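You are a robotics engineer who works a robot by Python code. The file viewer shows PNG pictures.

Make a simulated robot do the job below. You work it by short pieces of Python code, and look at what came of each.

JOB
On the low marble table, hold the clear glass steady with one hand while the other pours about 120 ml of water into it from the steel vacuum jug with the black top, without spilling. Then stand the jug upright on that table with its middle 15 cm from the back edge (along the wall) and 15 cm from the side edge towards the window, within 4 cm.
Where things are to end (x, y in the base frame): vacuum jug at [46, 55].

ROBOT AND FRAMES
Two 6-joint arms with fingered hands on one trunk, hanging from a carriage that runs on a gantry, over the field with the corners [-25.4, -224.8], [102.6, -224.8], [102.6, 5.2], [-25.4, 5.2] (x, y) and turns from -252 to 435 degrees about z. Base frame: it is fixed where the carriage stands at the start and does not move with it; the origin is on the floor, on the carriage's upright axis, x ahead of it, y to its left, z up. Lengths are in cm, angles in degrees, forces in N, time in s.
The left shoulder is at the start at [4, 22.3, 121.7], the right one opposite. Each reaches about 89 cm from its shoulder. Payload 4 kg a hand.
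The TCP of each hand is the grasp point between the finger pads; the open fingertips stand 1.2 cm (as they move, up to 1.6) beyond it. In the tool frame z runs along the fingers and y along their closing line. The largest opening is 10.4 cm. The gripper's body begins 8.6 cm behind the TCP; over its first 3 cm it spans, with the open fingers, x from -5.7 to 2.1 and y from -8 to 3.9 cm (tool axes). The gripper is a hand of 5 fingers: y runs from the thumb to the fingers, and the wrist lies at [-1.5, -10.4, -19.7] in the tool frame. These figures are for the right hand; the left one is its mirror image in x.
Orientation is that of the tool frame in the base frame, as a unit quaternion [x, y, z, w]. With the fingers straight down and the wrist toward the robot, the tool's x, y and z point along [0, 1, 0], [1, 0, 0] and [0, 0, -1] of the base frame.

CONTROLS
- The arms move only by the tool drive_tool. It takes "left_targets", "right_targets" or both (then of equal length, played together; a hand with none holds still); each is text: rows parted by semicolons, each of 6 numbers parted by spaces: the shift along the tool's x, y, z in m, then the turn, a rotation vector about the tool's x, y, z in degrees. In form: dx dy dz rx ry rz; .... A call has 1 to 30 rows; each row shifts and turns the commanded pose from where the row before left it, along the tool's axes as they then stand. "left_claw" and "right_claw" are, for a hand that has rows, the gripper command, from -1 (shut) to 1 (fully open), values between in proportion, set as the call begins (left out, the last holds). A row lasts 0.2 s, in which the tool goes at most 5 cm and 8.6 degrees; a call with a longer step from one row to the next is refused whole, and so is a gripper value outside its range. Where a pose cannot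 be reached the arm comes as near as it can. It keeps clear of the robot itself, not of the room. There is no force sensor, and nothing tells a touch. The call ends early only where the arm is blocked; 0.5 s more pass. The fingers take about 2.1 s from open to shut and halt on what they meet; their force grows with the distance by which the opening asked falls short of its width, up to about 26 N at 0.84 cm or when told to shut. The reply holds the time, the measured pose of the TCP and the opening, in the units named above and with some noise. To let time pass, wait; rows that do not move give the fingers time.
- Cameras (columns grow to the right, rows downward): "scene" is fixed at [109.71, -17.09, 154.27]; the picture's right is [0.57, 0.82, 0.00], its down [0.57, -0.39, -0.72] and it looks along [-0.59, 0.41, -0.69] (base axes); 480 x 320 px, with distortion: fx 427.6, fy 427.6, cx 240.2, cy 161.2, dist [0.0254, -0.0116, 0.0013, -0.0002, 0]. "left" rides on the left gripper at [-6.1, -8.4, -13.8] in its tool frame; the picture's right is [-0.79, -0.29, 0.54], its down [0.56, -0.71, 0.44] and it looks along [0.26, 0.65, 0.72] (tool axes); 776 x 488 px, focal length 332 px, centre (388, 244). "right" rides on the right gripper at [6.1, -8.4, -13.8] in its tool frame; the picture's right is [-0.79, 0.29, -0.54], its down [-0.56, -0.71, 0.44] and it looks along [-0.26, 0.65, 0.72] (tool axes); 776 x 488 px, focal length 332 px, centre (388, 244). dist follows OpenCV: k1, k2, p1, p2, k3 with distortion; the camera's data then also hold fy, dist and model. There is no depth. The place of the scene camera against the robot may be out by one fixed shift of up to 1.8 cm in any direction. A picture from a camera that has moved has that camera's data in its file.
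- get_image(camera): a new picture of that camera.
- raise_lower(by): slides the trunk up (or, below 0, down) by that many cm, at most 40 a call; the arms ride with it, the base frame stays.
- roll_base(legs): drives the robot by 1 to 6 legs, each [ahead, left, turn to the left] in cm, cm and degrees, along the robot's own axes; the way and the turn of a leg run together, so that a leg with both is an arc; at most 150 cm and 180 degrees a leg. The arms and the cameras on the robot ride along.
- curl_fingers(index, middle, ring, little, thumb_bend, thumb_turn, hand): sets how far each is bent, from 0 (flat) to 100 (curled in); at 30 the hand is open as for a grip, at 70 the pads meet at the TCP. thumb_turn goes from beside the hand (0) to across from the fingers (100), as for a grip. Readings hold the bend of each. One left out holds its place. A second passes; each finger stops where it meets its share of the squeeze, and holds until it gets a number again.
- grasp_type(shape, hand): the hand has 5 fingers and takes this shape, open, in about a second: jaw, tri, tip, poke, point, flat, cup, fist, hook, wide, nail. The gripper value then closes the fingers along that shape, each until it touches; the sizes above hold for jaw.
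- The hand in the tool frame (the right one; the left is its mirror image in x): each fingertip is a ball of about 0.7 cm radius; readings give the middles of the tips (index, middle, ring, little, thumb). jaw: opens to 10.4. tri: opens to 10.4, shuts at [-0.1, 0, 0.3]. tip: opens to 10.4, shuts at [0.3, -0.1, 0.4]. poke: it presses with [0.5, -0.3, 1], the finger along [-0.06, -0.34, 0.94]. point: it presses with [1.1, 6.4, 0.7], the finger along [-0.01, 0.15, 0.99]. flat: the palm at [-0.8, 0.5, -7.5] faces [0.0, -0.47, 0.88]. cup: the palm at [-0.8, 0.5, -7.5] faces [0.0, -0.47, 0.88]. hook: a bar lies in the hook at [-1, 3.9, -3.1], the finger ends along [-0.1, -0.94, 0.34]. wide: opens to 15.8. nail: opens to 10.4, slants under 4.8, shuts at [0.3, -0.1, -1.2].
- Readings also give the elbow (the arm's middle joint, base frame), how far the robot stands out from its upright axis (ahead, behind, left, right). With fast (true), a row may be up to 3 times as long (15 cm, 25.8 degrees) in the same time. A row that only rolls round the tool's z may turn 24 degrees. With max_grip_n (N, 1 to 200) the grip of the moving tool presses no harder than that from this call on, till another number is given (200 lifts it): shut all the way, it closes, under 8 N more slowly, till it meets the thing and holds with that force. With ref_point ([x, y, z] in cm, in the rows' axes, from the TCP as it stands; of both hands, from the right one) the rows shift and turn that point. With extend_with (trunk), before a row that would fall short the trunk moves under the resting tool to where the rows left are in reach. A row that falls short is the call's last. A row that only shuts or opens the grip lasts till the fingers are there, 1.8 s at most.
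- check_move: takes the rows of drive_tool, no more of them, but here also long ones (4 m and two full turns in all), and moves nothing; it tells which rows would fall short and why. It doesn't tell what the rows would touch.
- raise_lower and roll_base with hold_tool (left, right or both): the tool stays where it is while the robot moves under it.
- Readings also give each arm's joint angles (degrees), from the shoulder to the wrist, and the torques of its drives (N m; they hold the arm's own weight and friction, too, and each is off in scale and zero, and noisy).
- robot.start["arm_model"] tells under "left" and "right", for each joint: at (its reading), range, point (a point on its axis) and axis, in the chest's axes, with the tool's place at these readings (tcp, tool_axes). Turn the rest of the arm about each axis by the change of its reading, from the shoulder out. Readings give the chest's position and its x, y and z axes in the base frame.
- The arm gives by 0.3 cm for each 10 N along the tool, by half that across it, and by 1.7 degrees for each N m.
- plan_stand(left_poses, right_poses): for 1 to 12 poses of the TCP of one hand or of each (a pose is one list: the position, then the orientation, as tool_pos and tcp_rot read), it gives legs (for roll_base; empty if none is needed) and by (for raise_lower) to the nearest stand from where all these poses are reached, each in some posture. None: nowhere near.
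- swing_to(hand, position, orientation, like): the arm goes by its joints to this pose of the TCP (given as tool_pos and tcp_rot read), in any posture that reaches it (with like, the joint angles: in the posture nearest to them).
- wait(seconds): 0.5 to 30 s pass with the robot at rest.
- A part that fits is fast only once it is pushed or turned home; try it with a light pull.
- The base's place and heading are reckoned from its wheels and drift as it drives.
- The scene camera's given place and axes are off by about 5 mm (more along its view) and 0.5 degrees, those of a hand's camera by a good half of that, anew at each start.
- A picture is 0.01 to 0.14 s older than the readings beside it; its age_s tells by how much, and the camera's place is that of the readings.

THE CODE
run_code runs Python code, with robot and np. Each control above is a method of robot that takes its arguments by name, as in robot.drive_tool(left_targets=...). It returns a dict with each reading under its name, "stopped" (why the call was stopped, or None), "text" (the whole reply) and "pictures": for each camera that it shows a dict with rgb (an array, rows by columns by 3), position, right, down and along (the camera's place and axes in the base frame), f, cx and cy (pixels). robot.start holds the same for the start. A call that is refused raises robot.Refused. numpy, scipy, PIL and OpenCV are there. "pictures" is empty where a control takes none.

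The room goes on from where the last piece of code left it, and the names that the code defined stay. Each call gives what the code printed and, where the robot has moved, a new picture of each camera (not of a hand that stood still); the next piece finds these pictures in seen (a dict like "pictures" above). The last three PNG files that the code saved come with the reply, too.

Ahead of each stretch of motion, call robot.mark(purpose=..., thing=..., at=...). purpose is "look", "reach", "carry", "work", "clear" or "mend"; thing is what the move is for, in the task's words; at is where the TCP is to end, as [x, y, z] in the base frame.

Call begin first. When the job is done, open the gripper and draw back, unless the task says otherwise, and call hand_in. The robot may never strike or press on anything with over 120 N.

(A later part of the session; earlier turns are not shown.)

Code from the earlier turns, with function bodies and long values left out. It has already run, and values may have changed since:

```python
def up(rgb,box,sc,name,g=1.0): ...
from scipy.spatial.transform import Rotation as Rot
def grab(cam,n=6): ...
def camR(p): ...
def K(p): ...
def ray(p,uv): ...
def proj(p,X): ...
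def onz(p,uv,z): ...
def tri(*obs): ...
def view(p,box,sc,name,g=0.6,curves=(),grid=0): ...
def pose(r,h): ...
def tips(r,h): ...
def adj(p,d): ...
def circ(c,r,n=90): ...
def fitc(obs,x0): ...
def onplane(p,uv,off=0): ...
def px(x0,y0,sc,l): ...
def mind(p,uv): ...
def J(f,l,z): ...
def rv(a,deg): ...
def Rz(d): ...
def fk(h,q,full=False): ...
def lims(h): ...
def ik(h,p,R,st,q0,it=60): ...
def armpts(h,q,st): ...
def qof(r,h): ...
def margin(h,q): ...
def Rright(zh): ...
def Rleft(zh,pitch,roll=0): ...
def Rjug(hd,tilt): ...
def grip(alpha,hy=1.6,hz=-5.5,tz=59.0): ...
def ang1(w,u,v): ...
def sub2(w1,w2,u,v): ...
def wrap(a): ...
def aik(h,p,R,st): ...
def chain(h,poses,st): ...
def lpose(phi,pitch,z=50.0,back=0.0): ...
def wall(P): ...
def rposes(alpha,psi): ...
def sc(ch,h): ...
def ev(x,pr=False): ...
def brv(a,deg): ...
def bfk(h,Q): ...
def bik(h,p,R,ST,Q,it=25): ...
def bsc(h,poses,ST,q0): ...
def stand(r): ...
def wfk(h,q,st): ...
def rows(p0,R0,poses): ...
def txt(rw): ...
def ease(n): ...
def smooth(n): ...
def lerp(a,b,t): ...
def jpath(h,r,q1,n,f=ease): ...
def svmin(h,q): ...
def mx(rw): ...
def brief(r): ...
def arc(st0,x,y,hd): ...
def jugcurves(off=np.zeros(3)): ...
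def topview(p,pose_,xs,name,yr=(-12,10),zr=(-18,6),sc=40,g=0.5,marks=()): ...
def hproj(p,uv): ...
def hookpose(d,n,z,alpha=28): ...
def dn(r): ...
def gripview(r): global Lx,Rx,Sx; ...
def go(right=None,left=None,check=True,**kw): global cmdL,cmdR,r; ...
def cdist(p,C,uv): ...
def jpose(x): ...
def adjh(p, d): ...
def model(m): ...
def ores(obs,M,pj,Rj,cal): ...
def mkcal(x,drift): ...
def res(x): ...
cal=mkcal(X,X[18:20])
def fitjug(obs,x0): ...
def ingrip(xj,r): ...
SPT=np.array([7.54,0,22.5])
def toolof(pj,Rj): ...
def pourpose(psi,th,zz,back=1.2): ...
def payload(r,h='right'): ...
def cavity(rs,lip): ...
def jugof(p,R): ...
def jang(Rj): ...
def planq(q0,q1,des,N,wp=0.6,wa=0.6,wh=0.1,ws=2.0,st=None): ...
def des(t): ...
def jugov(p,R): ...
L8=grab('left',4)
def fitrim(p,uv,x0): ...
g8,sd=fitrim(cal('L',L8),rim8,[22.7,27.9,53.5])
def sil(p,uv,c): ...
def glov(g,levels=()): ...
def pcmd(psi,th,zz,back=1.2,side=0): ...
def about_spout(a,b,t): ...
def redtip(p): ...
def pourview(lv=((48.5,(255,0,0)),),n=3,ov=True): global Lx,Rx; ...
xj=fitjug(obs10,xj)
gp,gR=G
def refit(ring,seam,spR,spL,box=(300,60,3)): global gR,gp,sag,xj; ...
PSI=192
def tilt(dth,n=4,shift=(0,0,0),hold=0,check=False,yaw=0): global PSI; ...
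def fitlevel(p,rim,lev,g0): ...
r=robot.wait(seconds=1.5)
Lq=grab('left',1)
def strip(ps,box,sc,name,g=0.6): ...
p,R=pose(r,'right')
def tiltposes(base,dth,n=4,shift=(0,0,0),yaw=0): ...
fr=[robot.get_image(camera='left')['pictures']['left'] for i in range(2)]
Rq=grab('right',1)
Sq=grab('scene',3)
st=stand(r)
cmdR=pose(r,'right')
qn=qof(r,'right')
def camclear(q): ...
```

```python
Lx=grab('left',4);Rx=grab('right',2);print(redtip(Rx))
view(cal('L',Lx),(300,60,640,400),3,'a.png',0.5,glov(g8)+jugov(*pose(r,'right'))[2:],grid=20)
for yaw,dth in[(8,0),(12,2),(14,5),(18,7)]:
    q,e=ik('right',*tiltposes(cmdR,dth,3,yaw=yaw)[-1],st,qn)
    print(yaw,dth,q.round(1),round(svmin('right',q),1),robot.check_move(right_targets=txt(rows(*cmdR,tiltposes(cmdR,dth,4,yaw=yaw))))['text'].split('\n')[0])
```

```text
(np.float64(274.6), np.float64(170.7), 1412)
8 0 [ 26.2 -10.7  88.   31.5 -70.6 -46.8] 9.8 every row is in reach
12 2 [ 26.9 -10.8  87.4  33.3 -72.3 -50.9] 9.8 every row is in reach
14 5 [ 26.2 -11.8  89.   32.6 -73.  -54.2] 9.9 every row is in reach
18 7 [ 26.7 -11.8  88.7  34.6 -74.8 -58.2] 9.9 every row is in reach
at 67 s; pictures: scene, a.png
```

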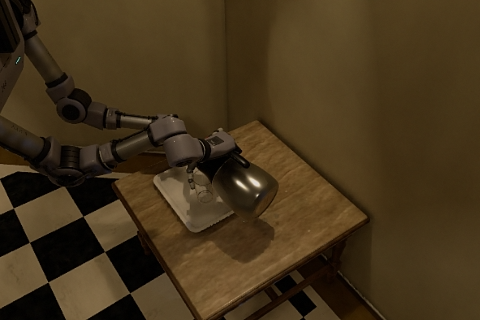

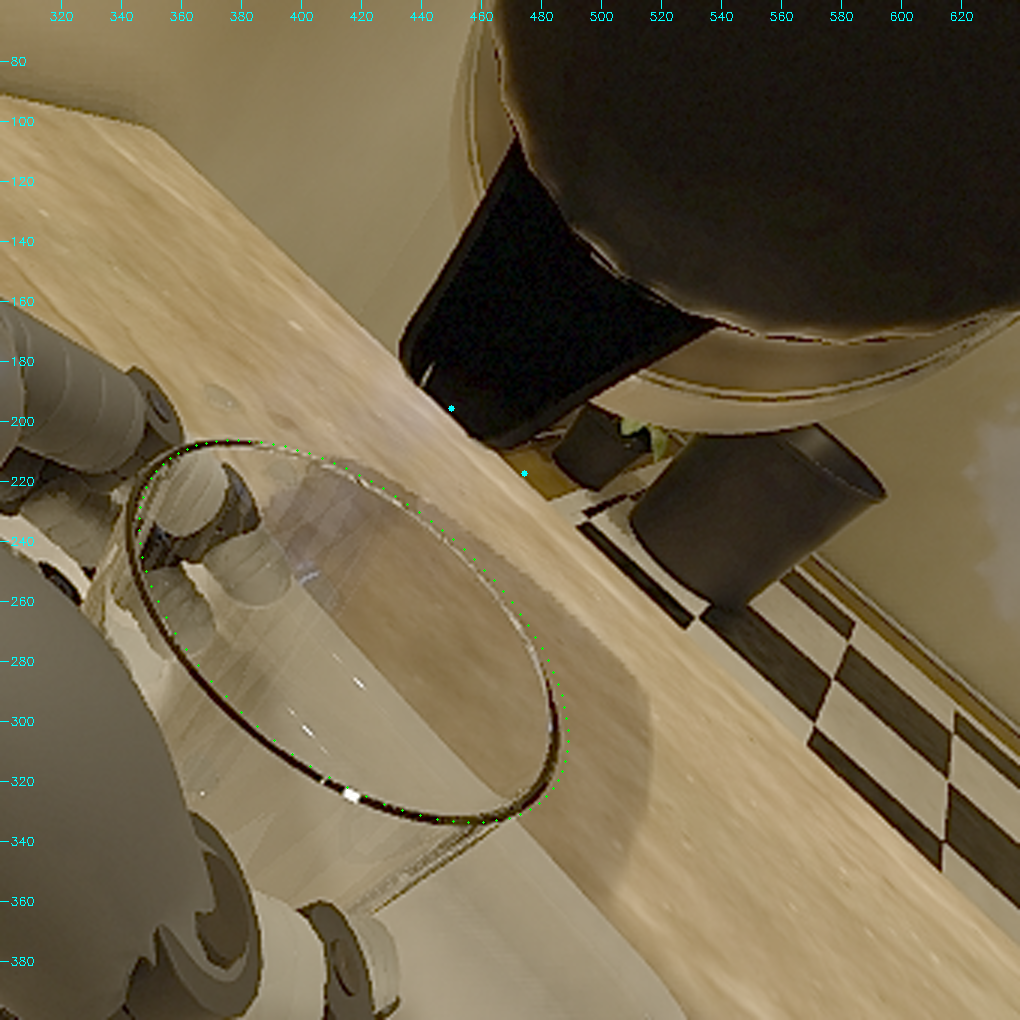

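```python
def fixL(p): q=dict(p);q.update({k:L8[k] for k in('position','right','down','along')});return q
Lx=fixL(Lx)
refit([(473,100),(472,150),(480,190),(650,380),(730,396),(830,397),(920,372)],[(497,30),(503,90),(517,135),(730,326),(830,340),(920,334)],(405,368),(478,440))
pj,Rj=jpose(xj);sp_=pj+Rj@SPT;aim=g8+[1.0,0.45,2.4];print(aim-sp_)
PSI=jang(Rj)[0]
tilt(1.5,10,shift=aim-sp_,yaw=12,check=True);print('\n'.join(l for l in r['text'].split('\n') if 'allow' in l or 'right_joint an' in l or 't:' in l[:2]));print(np.round(jang(jugof(*pose(r,'right'))[1]),1))
fr=[robot.get_image(camera='left')['pictures']['left'] for i in range(2)]
Rq=grab('right',1);print(redtip(Rq));fr.append(grab('left',1))
strip(fr,(330,160,500,390),3,'a.png')
view(cal('R',Rq),(0,300,220,488),5,'b.png',0.7,grid=20)
```

```text
cost 4.3 17
spout-glass [0.83 1.13 2.88] [193.   78.4  -6.1] fwd in tool [ 0.23 -0.28  0.93] up [ 0.97  0.04 -0.23] lowest 52.8
handle h 14 -4.97 -3.98 -6.34
handle h 19 -0.1 -4.34 -7.45
[ 0.17 -0.68 -0.48]
t: 70.0
right_joint angles: [26.2, -9.8, 0.0, 87.8, 34.5, -72.2, -50.9]
right joints allow a turn about the tool's z of: [10.0, -100.0]
[205.1  79.9  -6.2]
(np.float64(275.7), np.float64(170.5), 1409)
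at 71 s; pictures: scene, right, a.png, b.png
```

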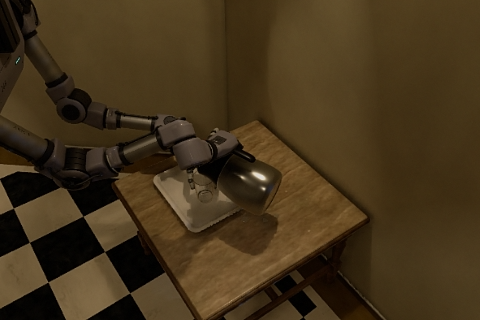

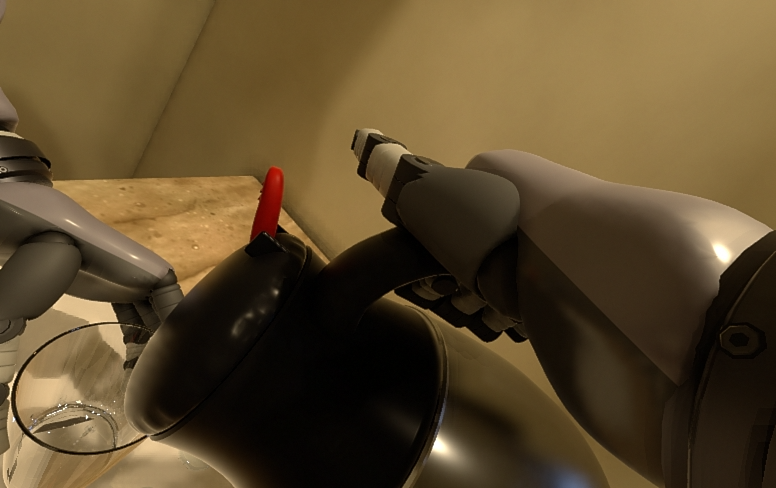

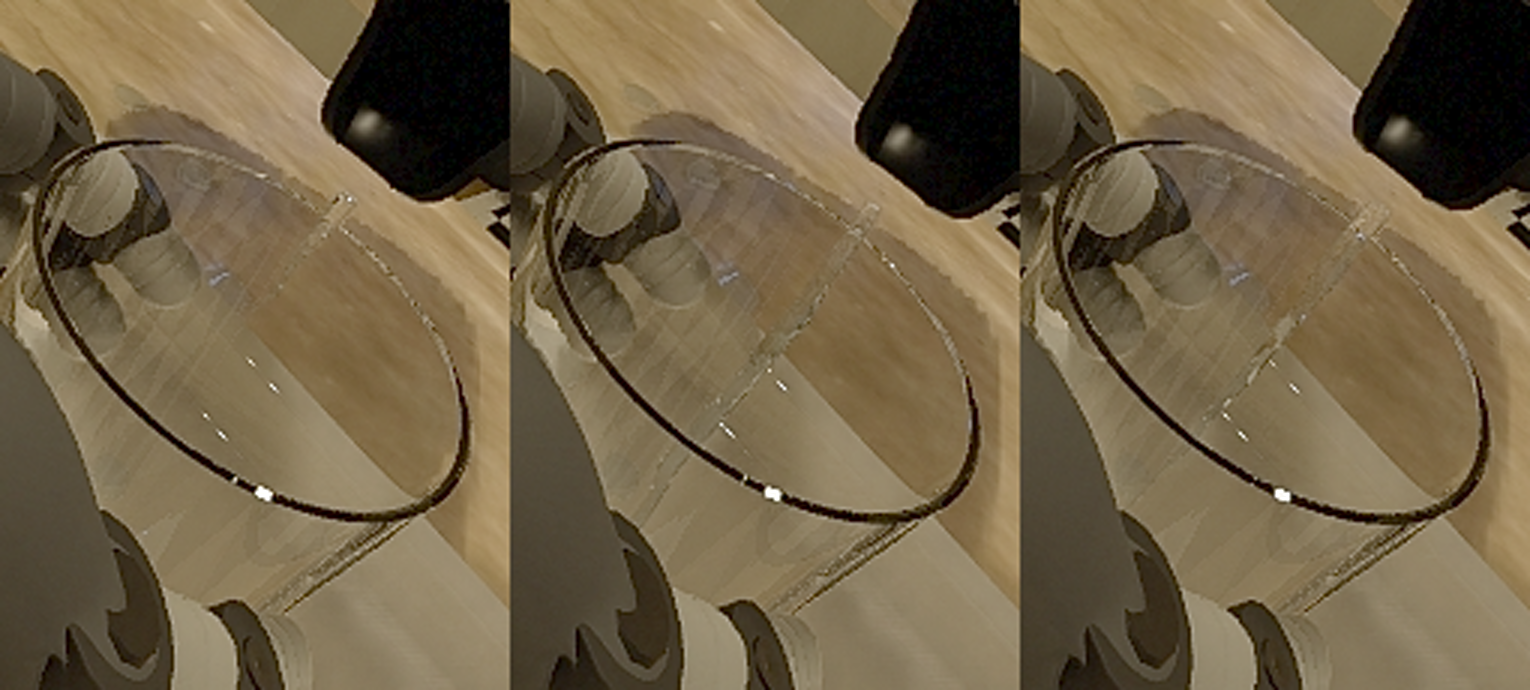

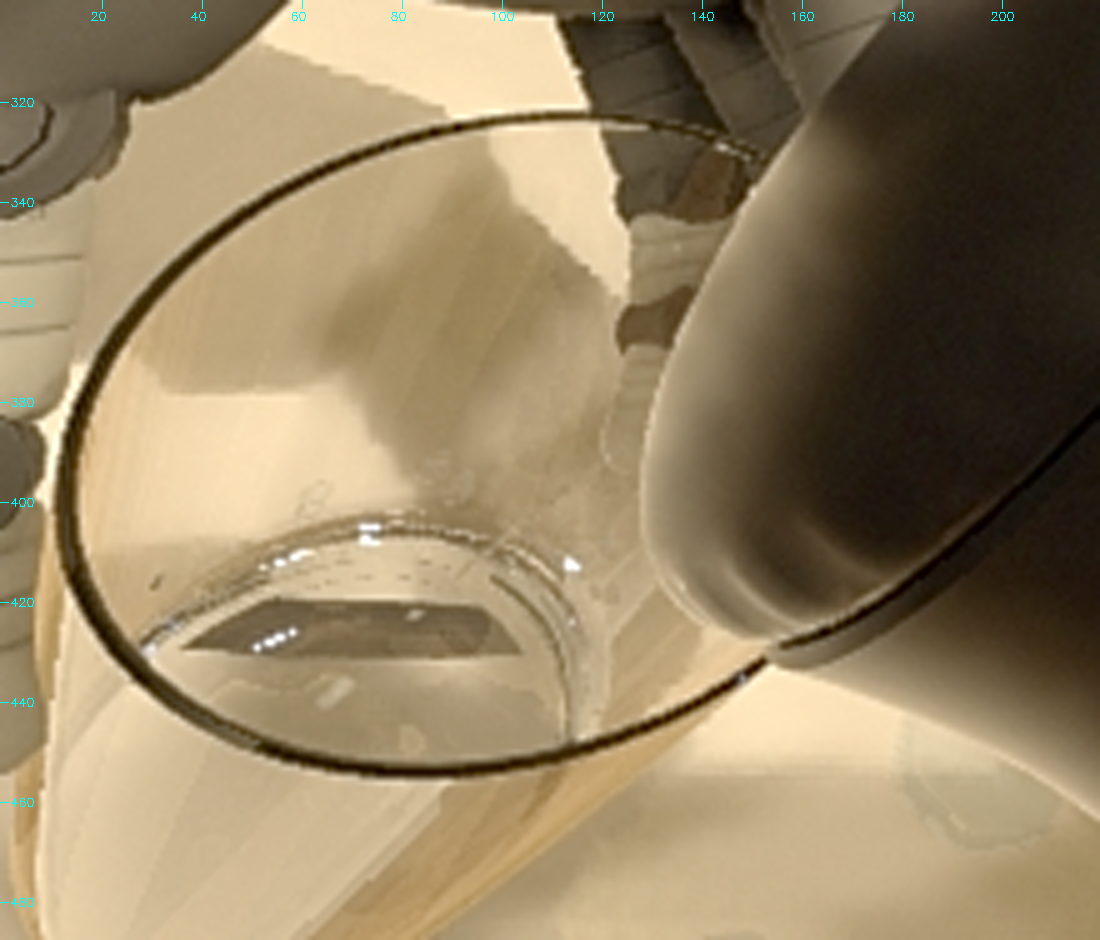

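```python
def vol(depth):
    zf=9.9;r1=3.53-0.093*zf;r2=3.53-0.093*depth;return np.pi/3*(zf-depth)*(r1*r1+r1*r2+r2*r2)
print([(d,round(vol(d))) for d in(9,8,7,6,5.5,5.1,4.5)])
Lq=fixL(grab('left',1));Rq=grab('right',1);print(redtip(Rq))
view(cal('L',Lq),(320,160,500,400),4,'a.png',0.6,grid=20)
view(cal('R',Rq),(0,300,220,488),5,'b.png',0.7,grid=20)
```

```text
[(9, 20), (8, 43), (7, 69), (6, 96), (5.5, 110), (5.1, 121), (4.5, 139)]
(np.float64(276.3), np.float64(170.5), 1409)
at 74 s; pictures: a.png, b.png
```

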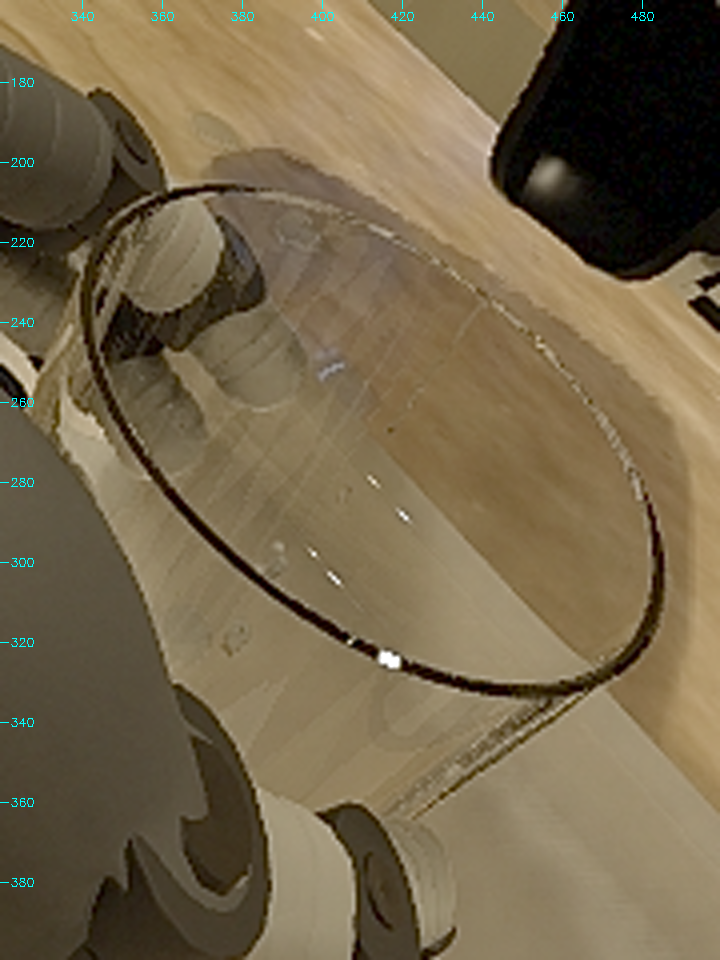

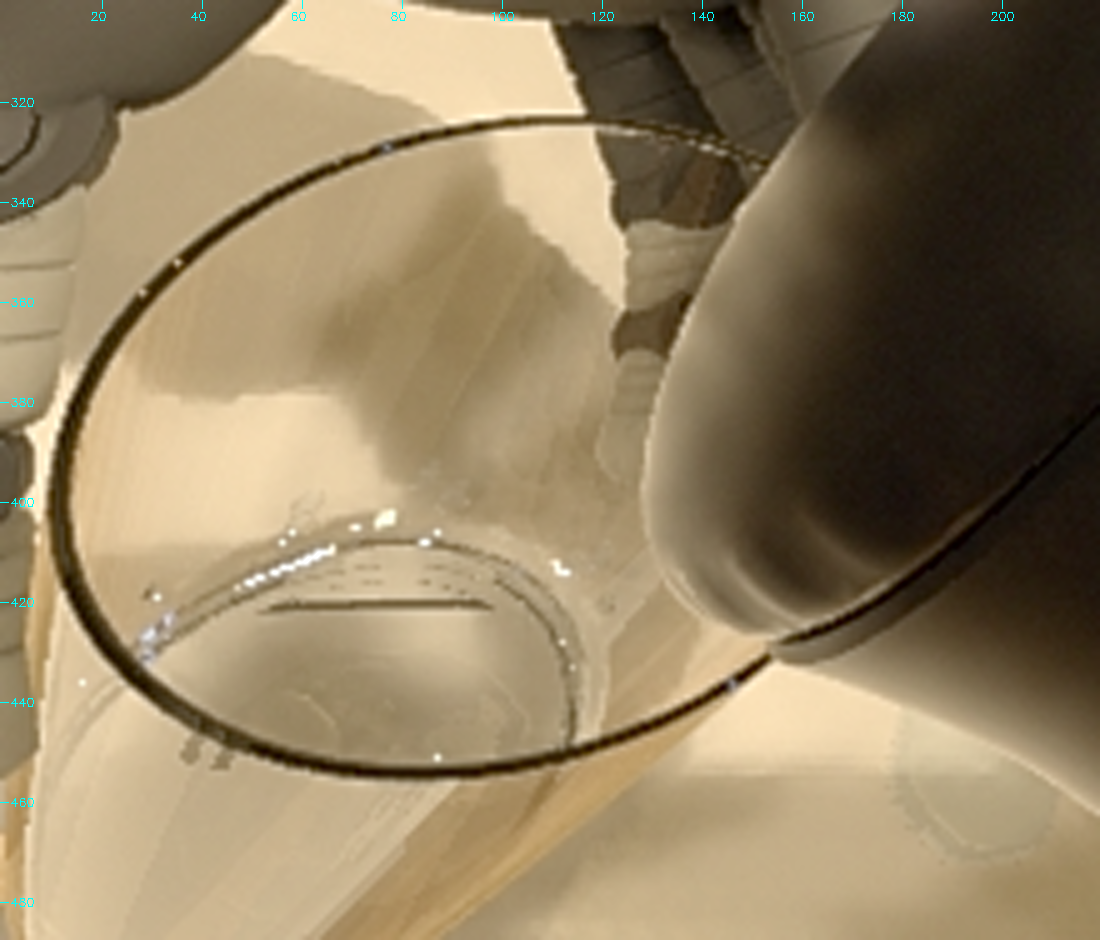

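```python
rimR=px(0,300,5,[(58,490),(80,385),(145,292),(250,208),(387,147),(560,120),(680,133),(760,162),(80,590),(140,670),(250,743),(420,772),(570,752),(735,685)])
res_=fitlevel(cal('R',Rq),rimR,px(0,300,5,[(155,597),(290,535),(385,518),(560,568),(605,680)]),g8);print(res_,vol(res_[2]))
res_=fitlevel(cal('R',Rq),rimR,px(0,300,5,[(170,625),(300,557),(400,541),(500,565),(565,640),(575,700)]),g8);print(res_,vol(res_[2]))
def pstep(dth,yaw=0,w=1.5,shift=(0,0,0)):
    global Lq,Rq,r
    tilt(dth,5,yaw=yaw,shift=shift);print([l for l in r['text'].split('\n') if 'allow' in l or 'right_joint an' in l],r['t'],np.round(jang(jugof(*pose(r,'right'))[1]),1),r['right_bend'])
    f0=grab('left',1)
    if w: r=robot.wait(seconds=w)
    Lq=fixL(grab('left',1));Rq=grab('right',1);print(redtip(Rq))
    strip([f0,Lq],(330,160,500,390),4,'a.png')
    view(cal('R',Rq),(0,300,220,488),5,'b.png',0.7,grid=20)
pstep(1.3,yaw=1)
```

```text
(array([22.5 , 27.88, 53.16]), np.float64(0.6704492144926785), np.float64(8.67265689153784), np.float64(0.6863269976534053)) 27.41722403354868
(array([22.5 , 27.88, 53.16]), np.float64(0.6704492144926785), np.float64(9.474141743461814), np.float64(0.7599197120164808)) 9.247794345284403
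['right_joint angles: [26.0, -10.3, 0.0, 88.4, 34.3, -72.4, -52.2]', "right joints allow a turn about the tool's z of: [10.0, -130.0]"] 76.5 [206.1  81.2  -6.4] [100.0, 100.0, 100.0, 95.0, 76.0, 12.0]
(np.float64(277.3), np.float64(170.7), 1399)
at 78 s; pictures: scene, right, a.png, b.png
```

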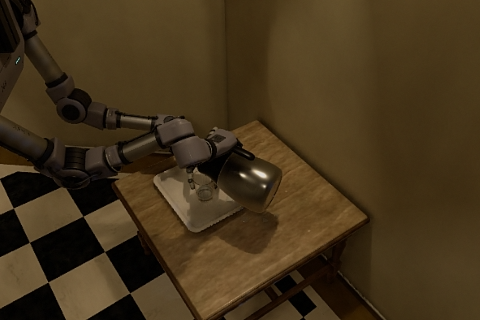

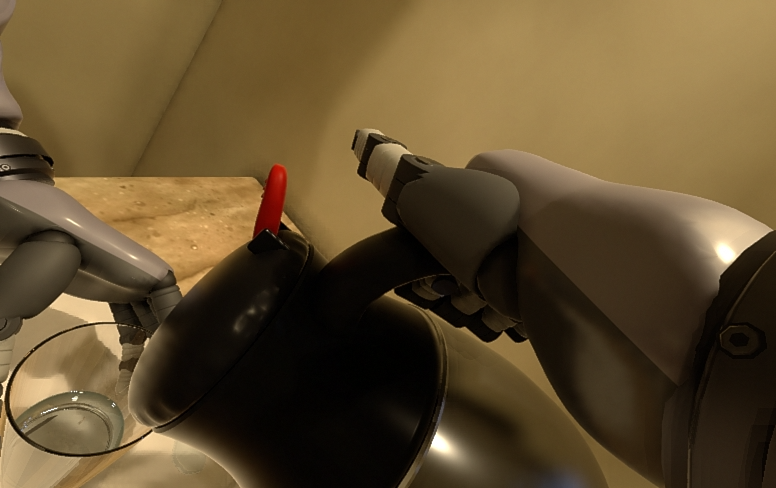

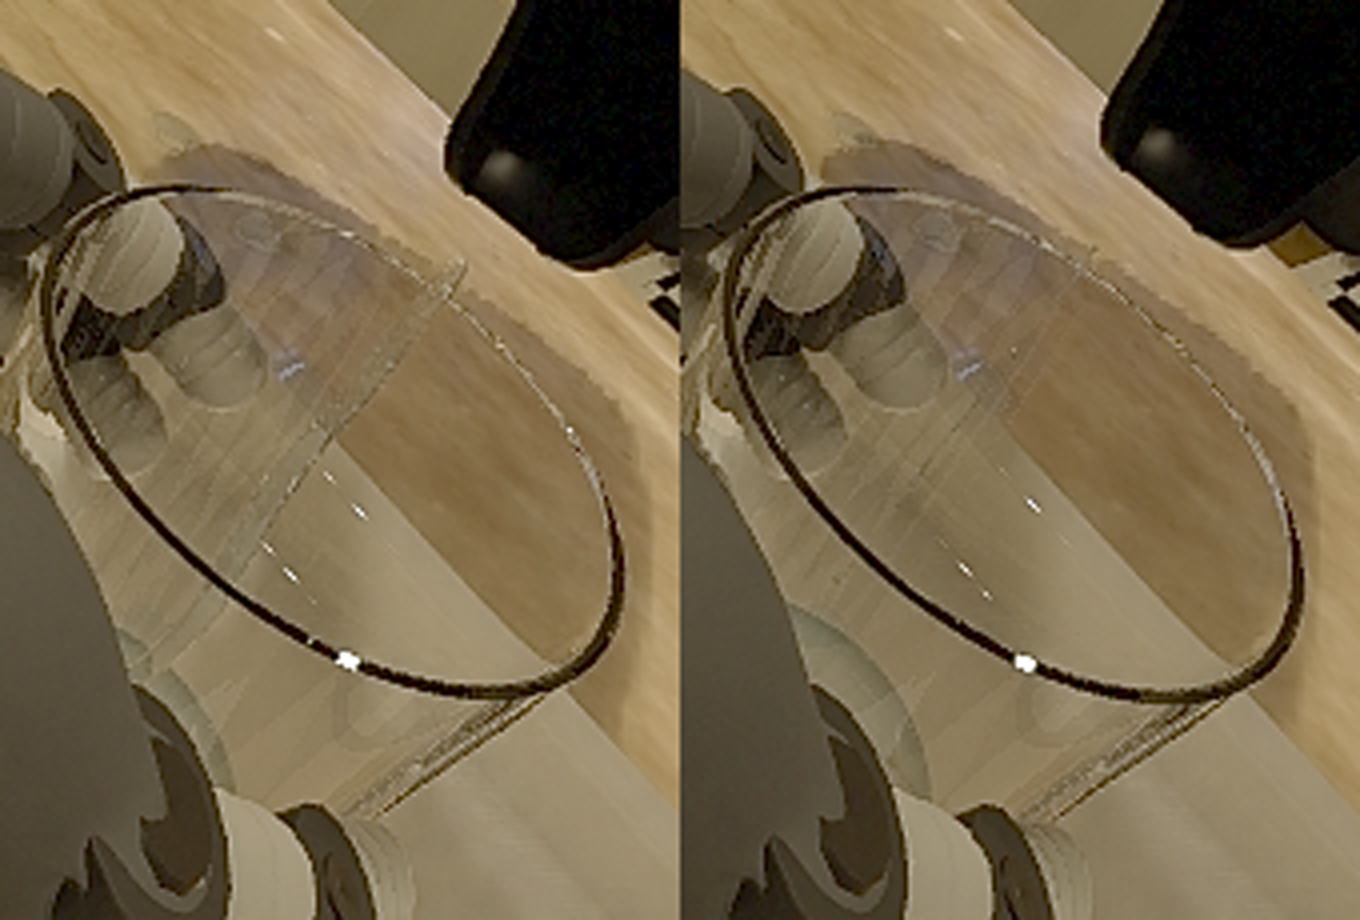

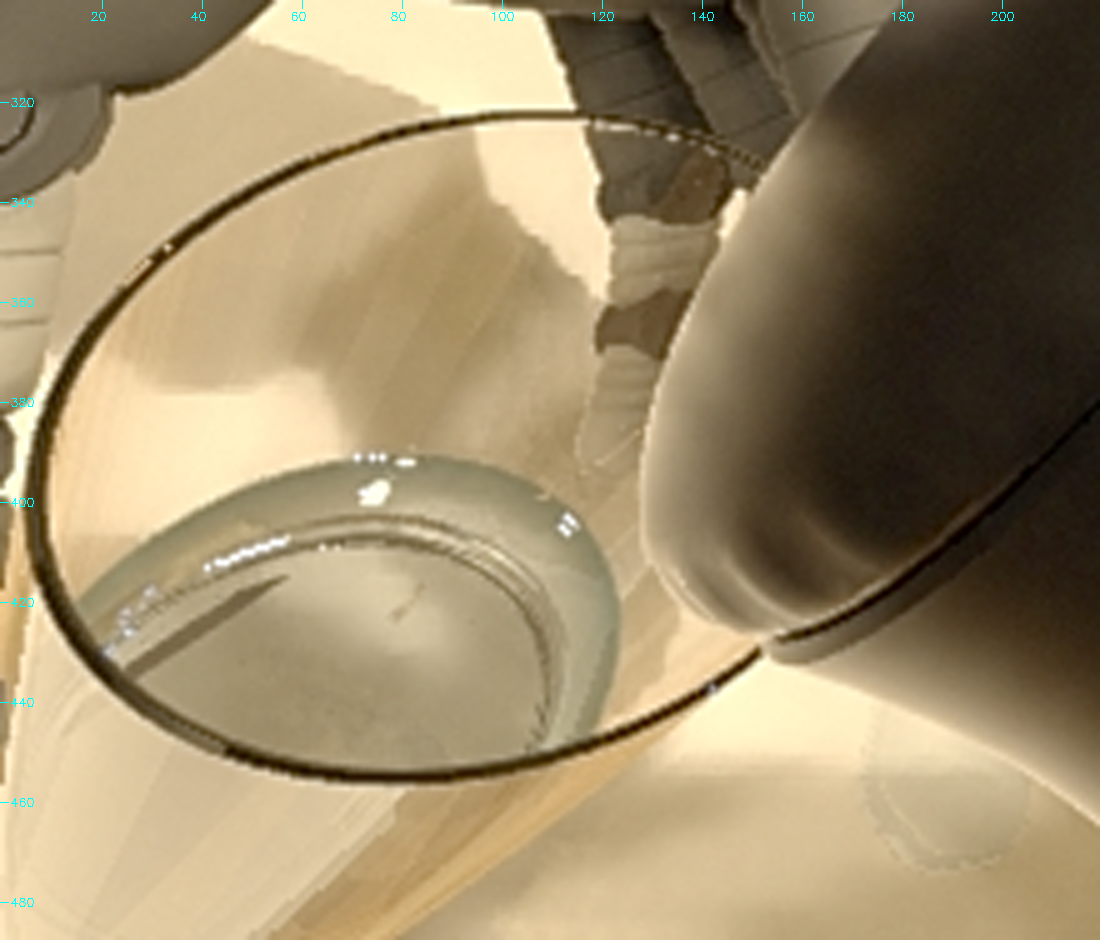

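```python
rimR=px(0,300,5,[(37,490),(62,385),(125,290),(240,198),(380,138),(540,115),(670,133),(755,165),(60,605),(120,682),(230,752),(400,777),(560,752),(712,690)])
res_=fitlevel(cal('R',Rq),rimR,px(0,300,5,[(85,605),(160,530),(260,478),(400,454),(500,472),(580,527),(618,620),(605,705)]),g8);print(res_,vol(res_[2]))
sh=lambda l:[(a-680,b) for a,b in l]
rimLq=px(330,160,4,sh([(728,310),(745,245),(800,200),(870,188),(1040,242),(1180,345),(1265,470),(1298,580),(1270,660),(1180,697),(1024,663),(890,570),(780,440)]))
res_=fitlevel(cal('L',Lq),rimLq,px(330,160,4,sh([(790,603),(840,630),(890,680),(920,740),(930,790)])),g8);print(res_,vol(res_[2]))
Lq=fixL(grab('left',1));Rq=grab('right',1);print(redtip(Rq))
view(cal('L',Lq),(320,160,500,400),4,'a.png',0.6,grid=20)
view(cal('R',Rq),(0,300,220,488),5,'b.png',0.7,grid=20)
```

```text
(array([22.43, 27.83, 53.13]), np.float64(0.31803147036462914), np.float64(7.3069945585161165), np.float64(1.0684669782222807)) 60.74647332890997
(array([22.71, 28.1 , 53.72]), np.float64(0.6005052809088497), np.float64(7.245509375766154), np.float64(0.41828867530021113)) 62.31907222685612
(np.float64(277.3), np.float64(170.7), 1389)
at 78 s; pictures: a.png, b.png
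```

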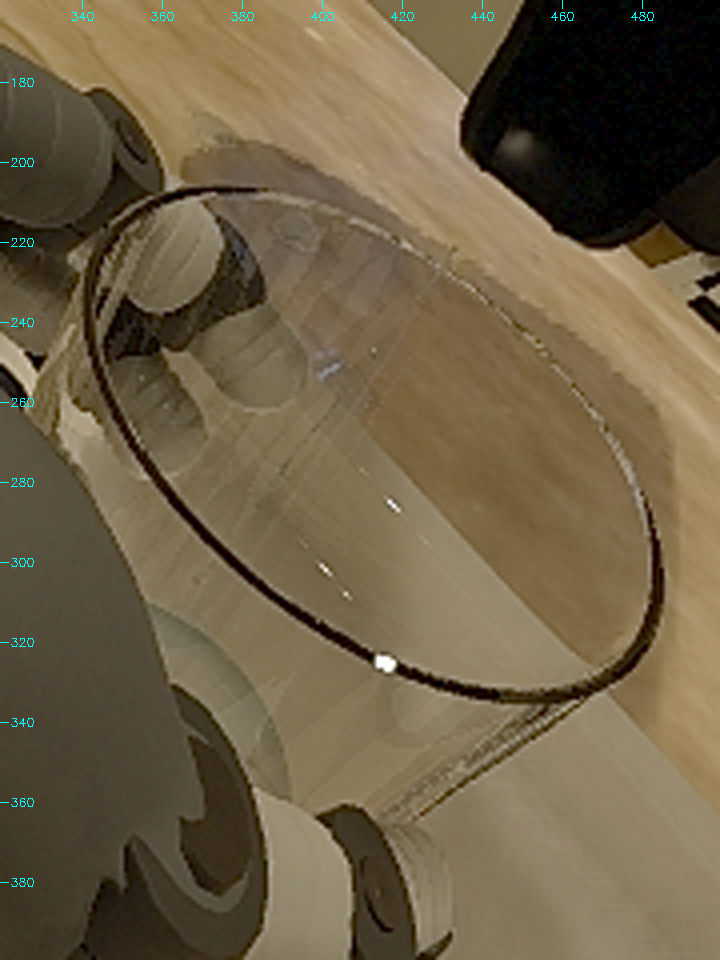

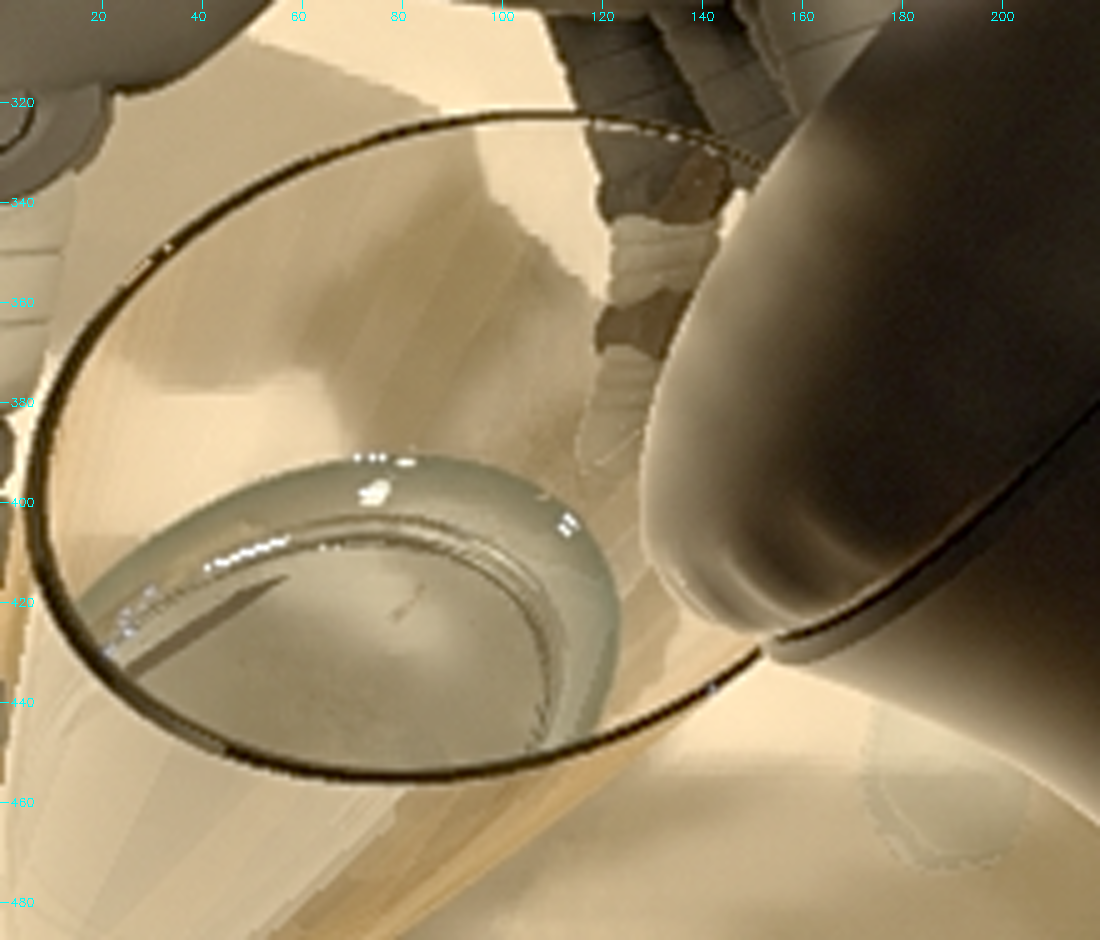

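```python
pstep(1.4,yaw=1,w=1.5)
```

```text
['right_joint angles: [25.9, -10.8, 0.0, 88.7, 33.8, -72.8, -53.7]', "right joints allow a turn about the tool's z of: [10.0, -130.0]"] 80.0 [207.3  82.5  -6.2] [100.0, 100.0, 100.0, 95.0, 76.0, 12.0]
(np.float64(277.8), np.float64(171.5), 1389)
at 82 s; pictures: scene, right, a.png, b.png
```

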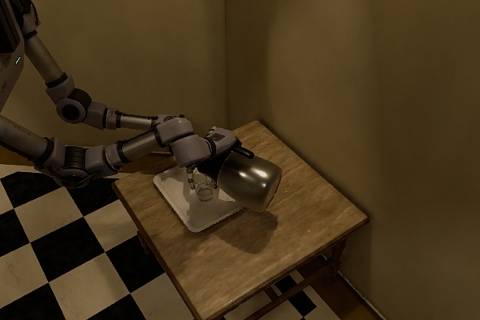

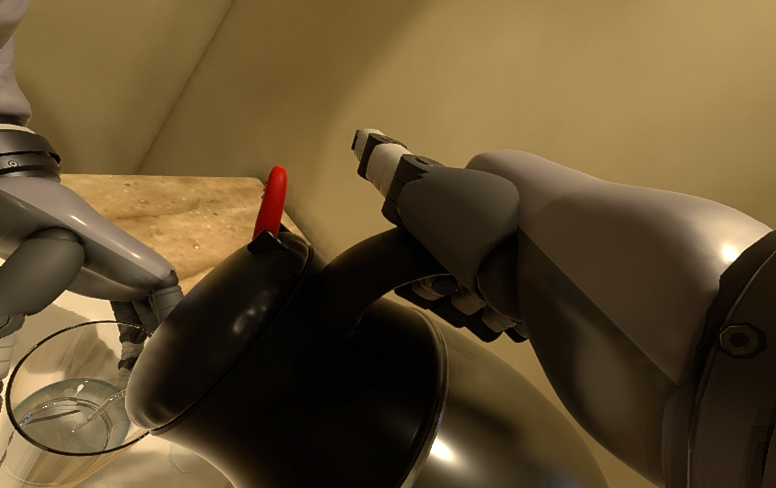

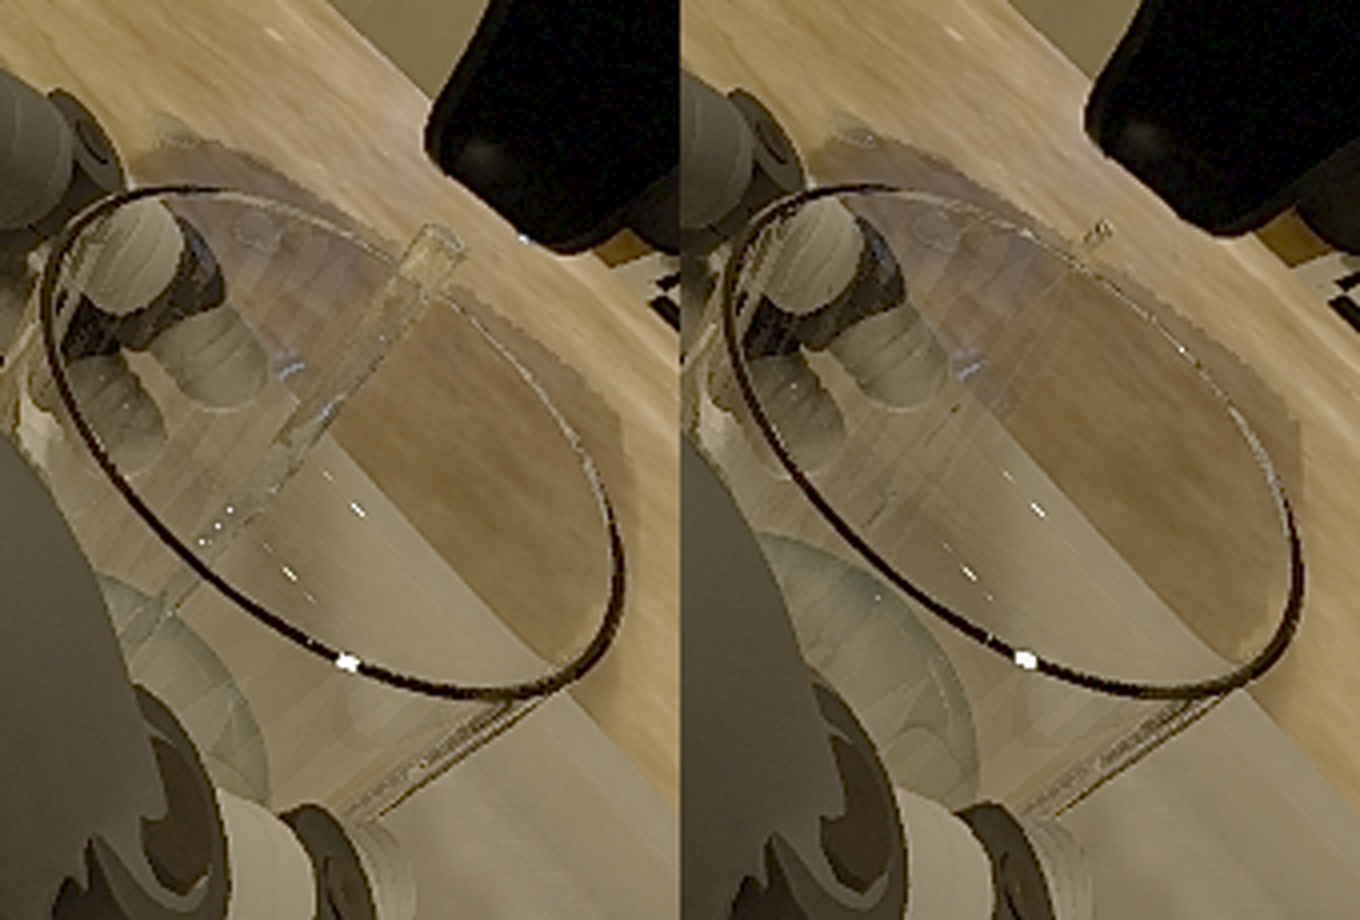

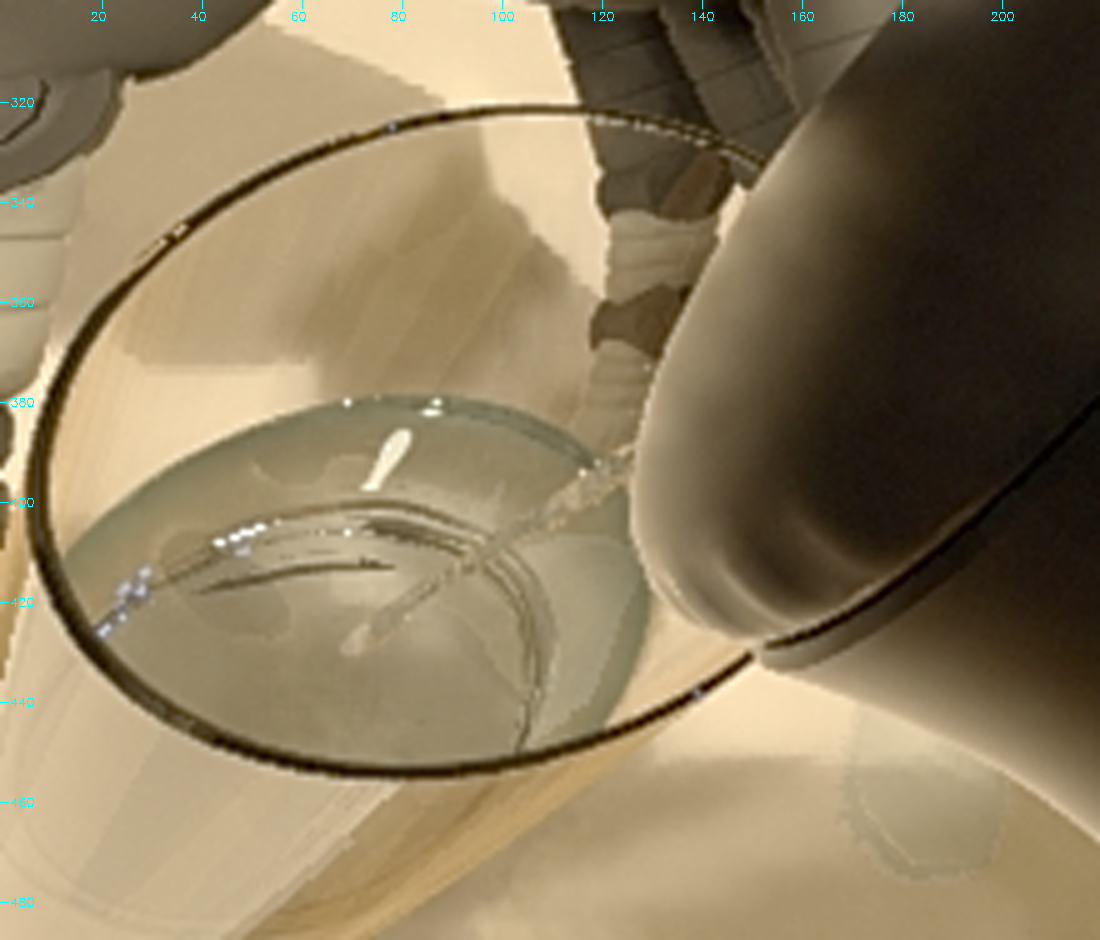

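```python
rimR=px(0,300,5,[(38,490),(62,380),(125,280),(240,192),(392,127),(540,108),(670,126),(750,160),(60,600),(120,682),(230,748),(400,773),(560,748),(698,692)])
res_=fitlevel(cal('R',Rq),rimR,px(0,300,5,[(65,550),(150,472),(260,418),(400,394),(500,407),(580,450),(648,600),(635,665),(605,722)]),g8);print(res_,vol(res_[2]))
res_=fitlevel(cal('L',Lq),rimLq,px(330,160,4,sh([(765,533),(820,548),(880,585),(935,650),(970,725),(978,795)])),g8);print(res_,vol(res_[2]));gL=res_[0]
def lv(d): return circ([gL[0],gL[1],gL[2]-d],3.53-0.093*d,70)
Lq=fixL(grab('left',1));Rq=grab('right',1);print(redtip(Rq))
view(cal('L',Lq),(320,160,500,400),4,'a.png',0.6,[(lv(6),(0,255,0)),(lv(5.15),(255,0,0))],grid=20)
```

```text
(array([22.5 , 27.91, 53.17]), np.float64(0.32055646699892376), np.float64(6.050811055912334), np.float64(0.6092461958072112)) 94.14348264662814
(array([22.71, 28.1 , 53.72]), np.float64(0.6005052809088497), np.float64(6.097321419362558), np.float64(0.5222134867152975)) 92.85884146224893
(np.float64(279.7), np.float64(169.4), 1386)
at 83 s; pictures: a.png
```

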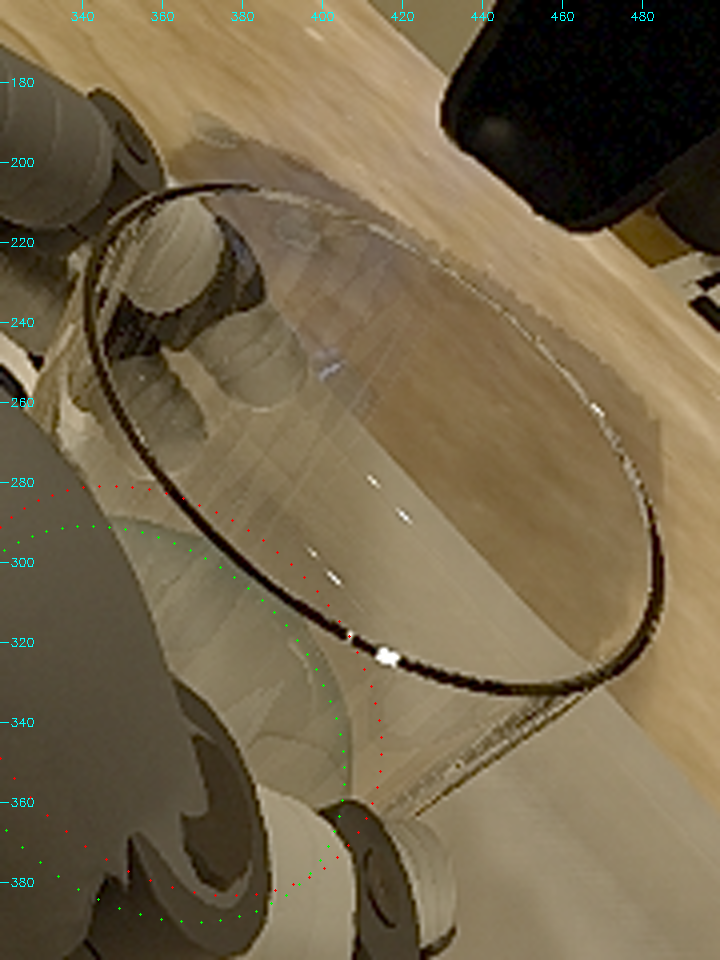

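```python
pstep(0.8,yaw=0.5,w=1.5,shift=(0,-0.15,0))
view(cal('L',Lq),(320,160,500,400),4,'c.png',0.6,[(lv(6),(0,255,0)),(lv(5.15),(255,0,0))],grid=20)
```

```text
['right_joint angles: [25.5, -11.0, 0.0, 89.7, 33.9, -73.3, -54.7]', "right joints allow a turn about the tool's z of: [0.0, -130.0]"] 84.6 [208.1  83.3  -6.5] [100.0, 100.0, 100.0, 95.0, 76.0, 12.0]
(np.float64(279.7), np.float64(170.5), 1377)
at 87 s; pictures: scene, a.png, b.png, c.png
```

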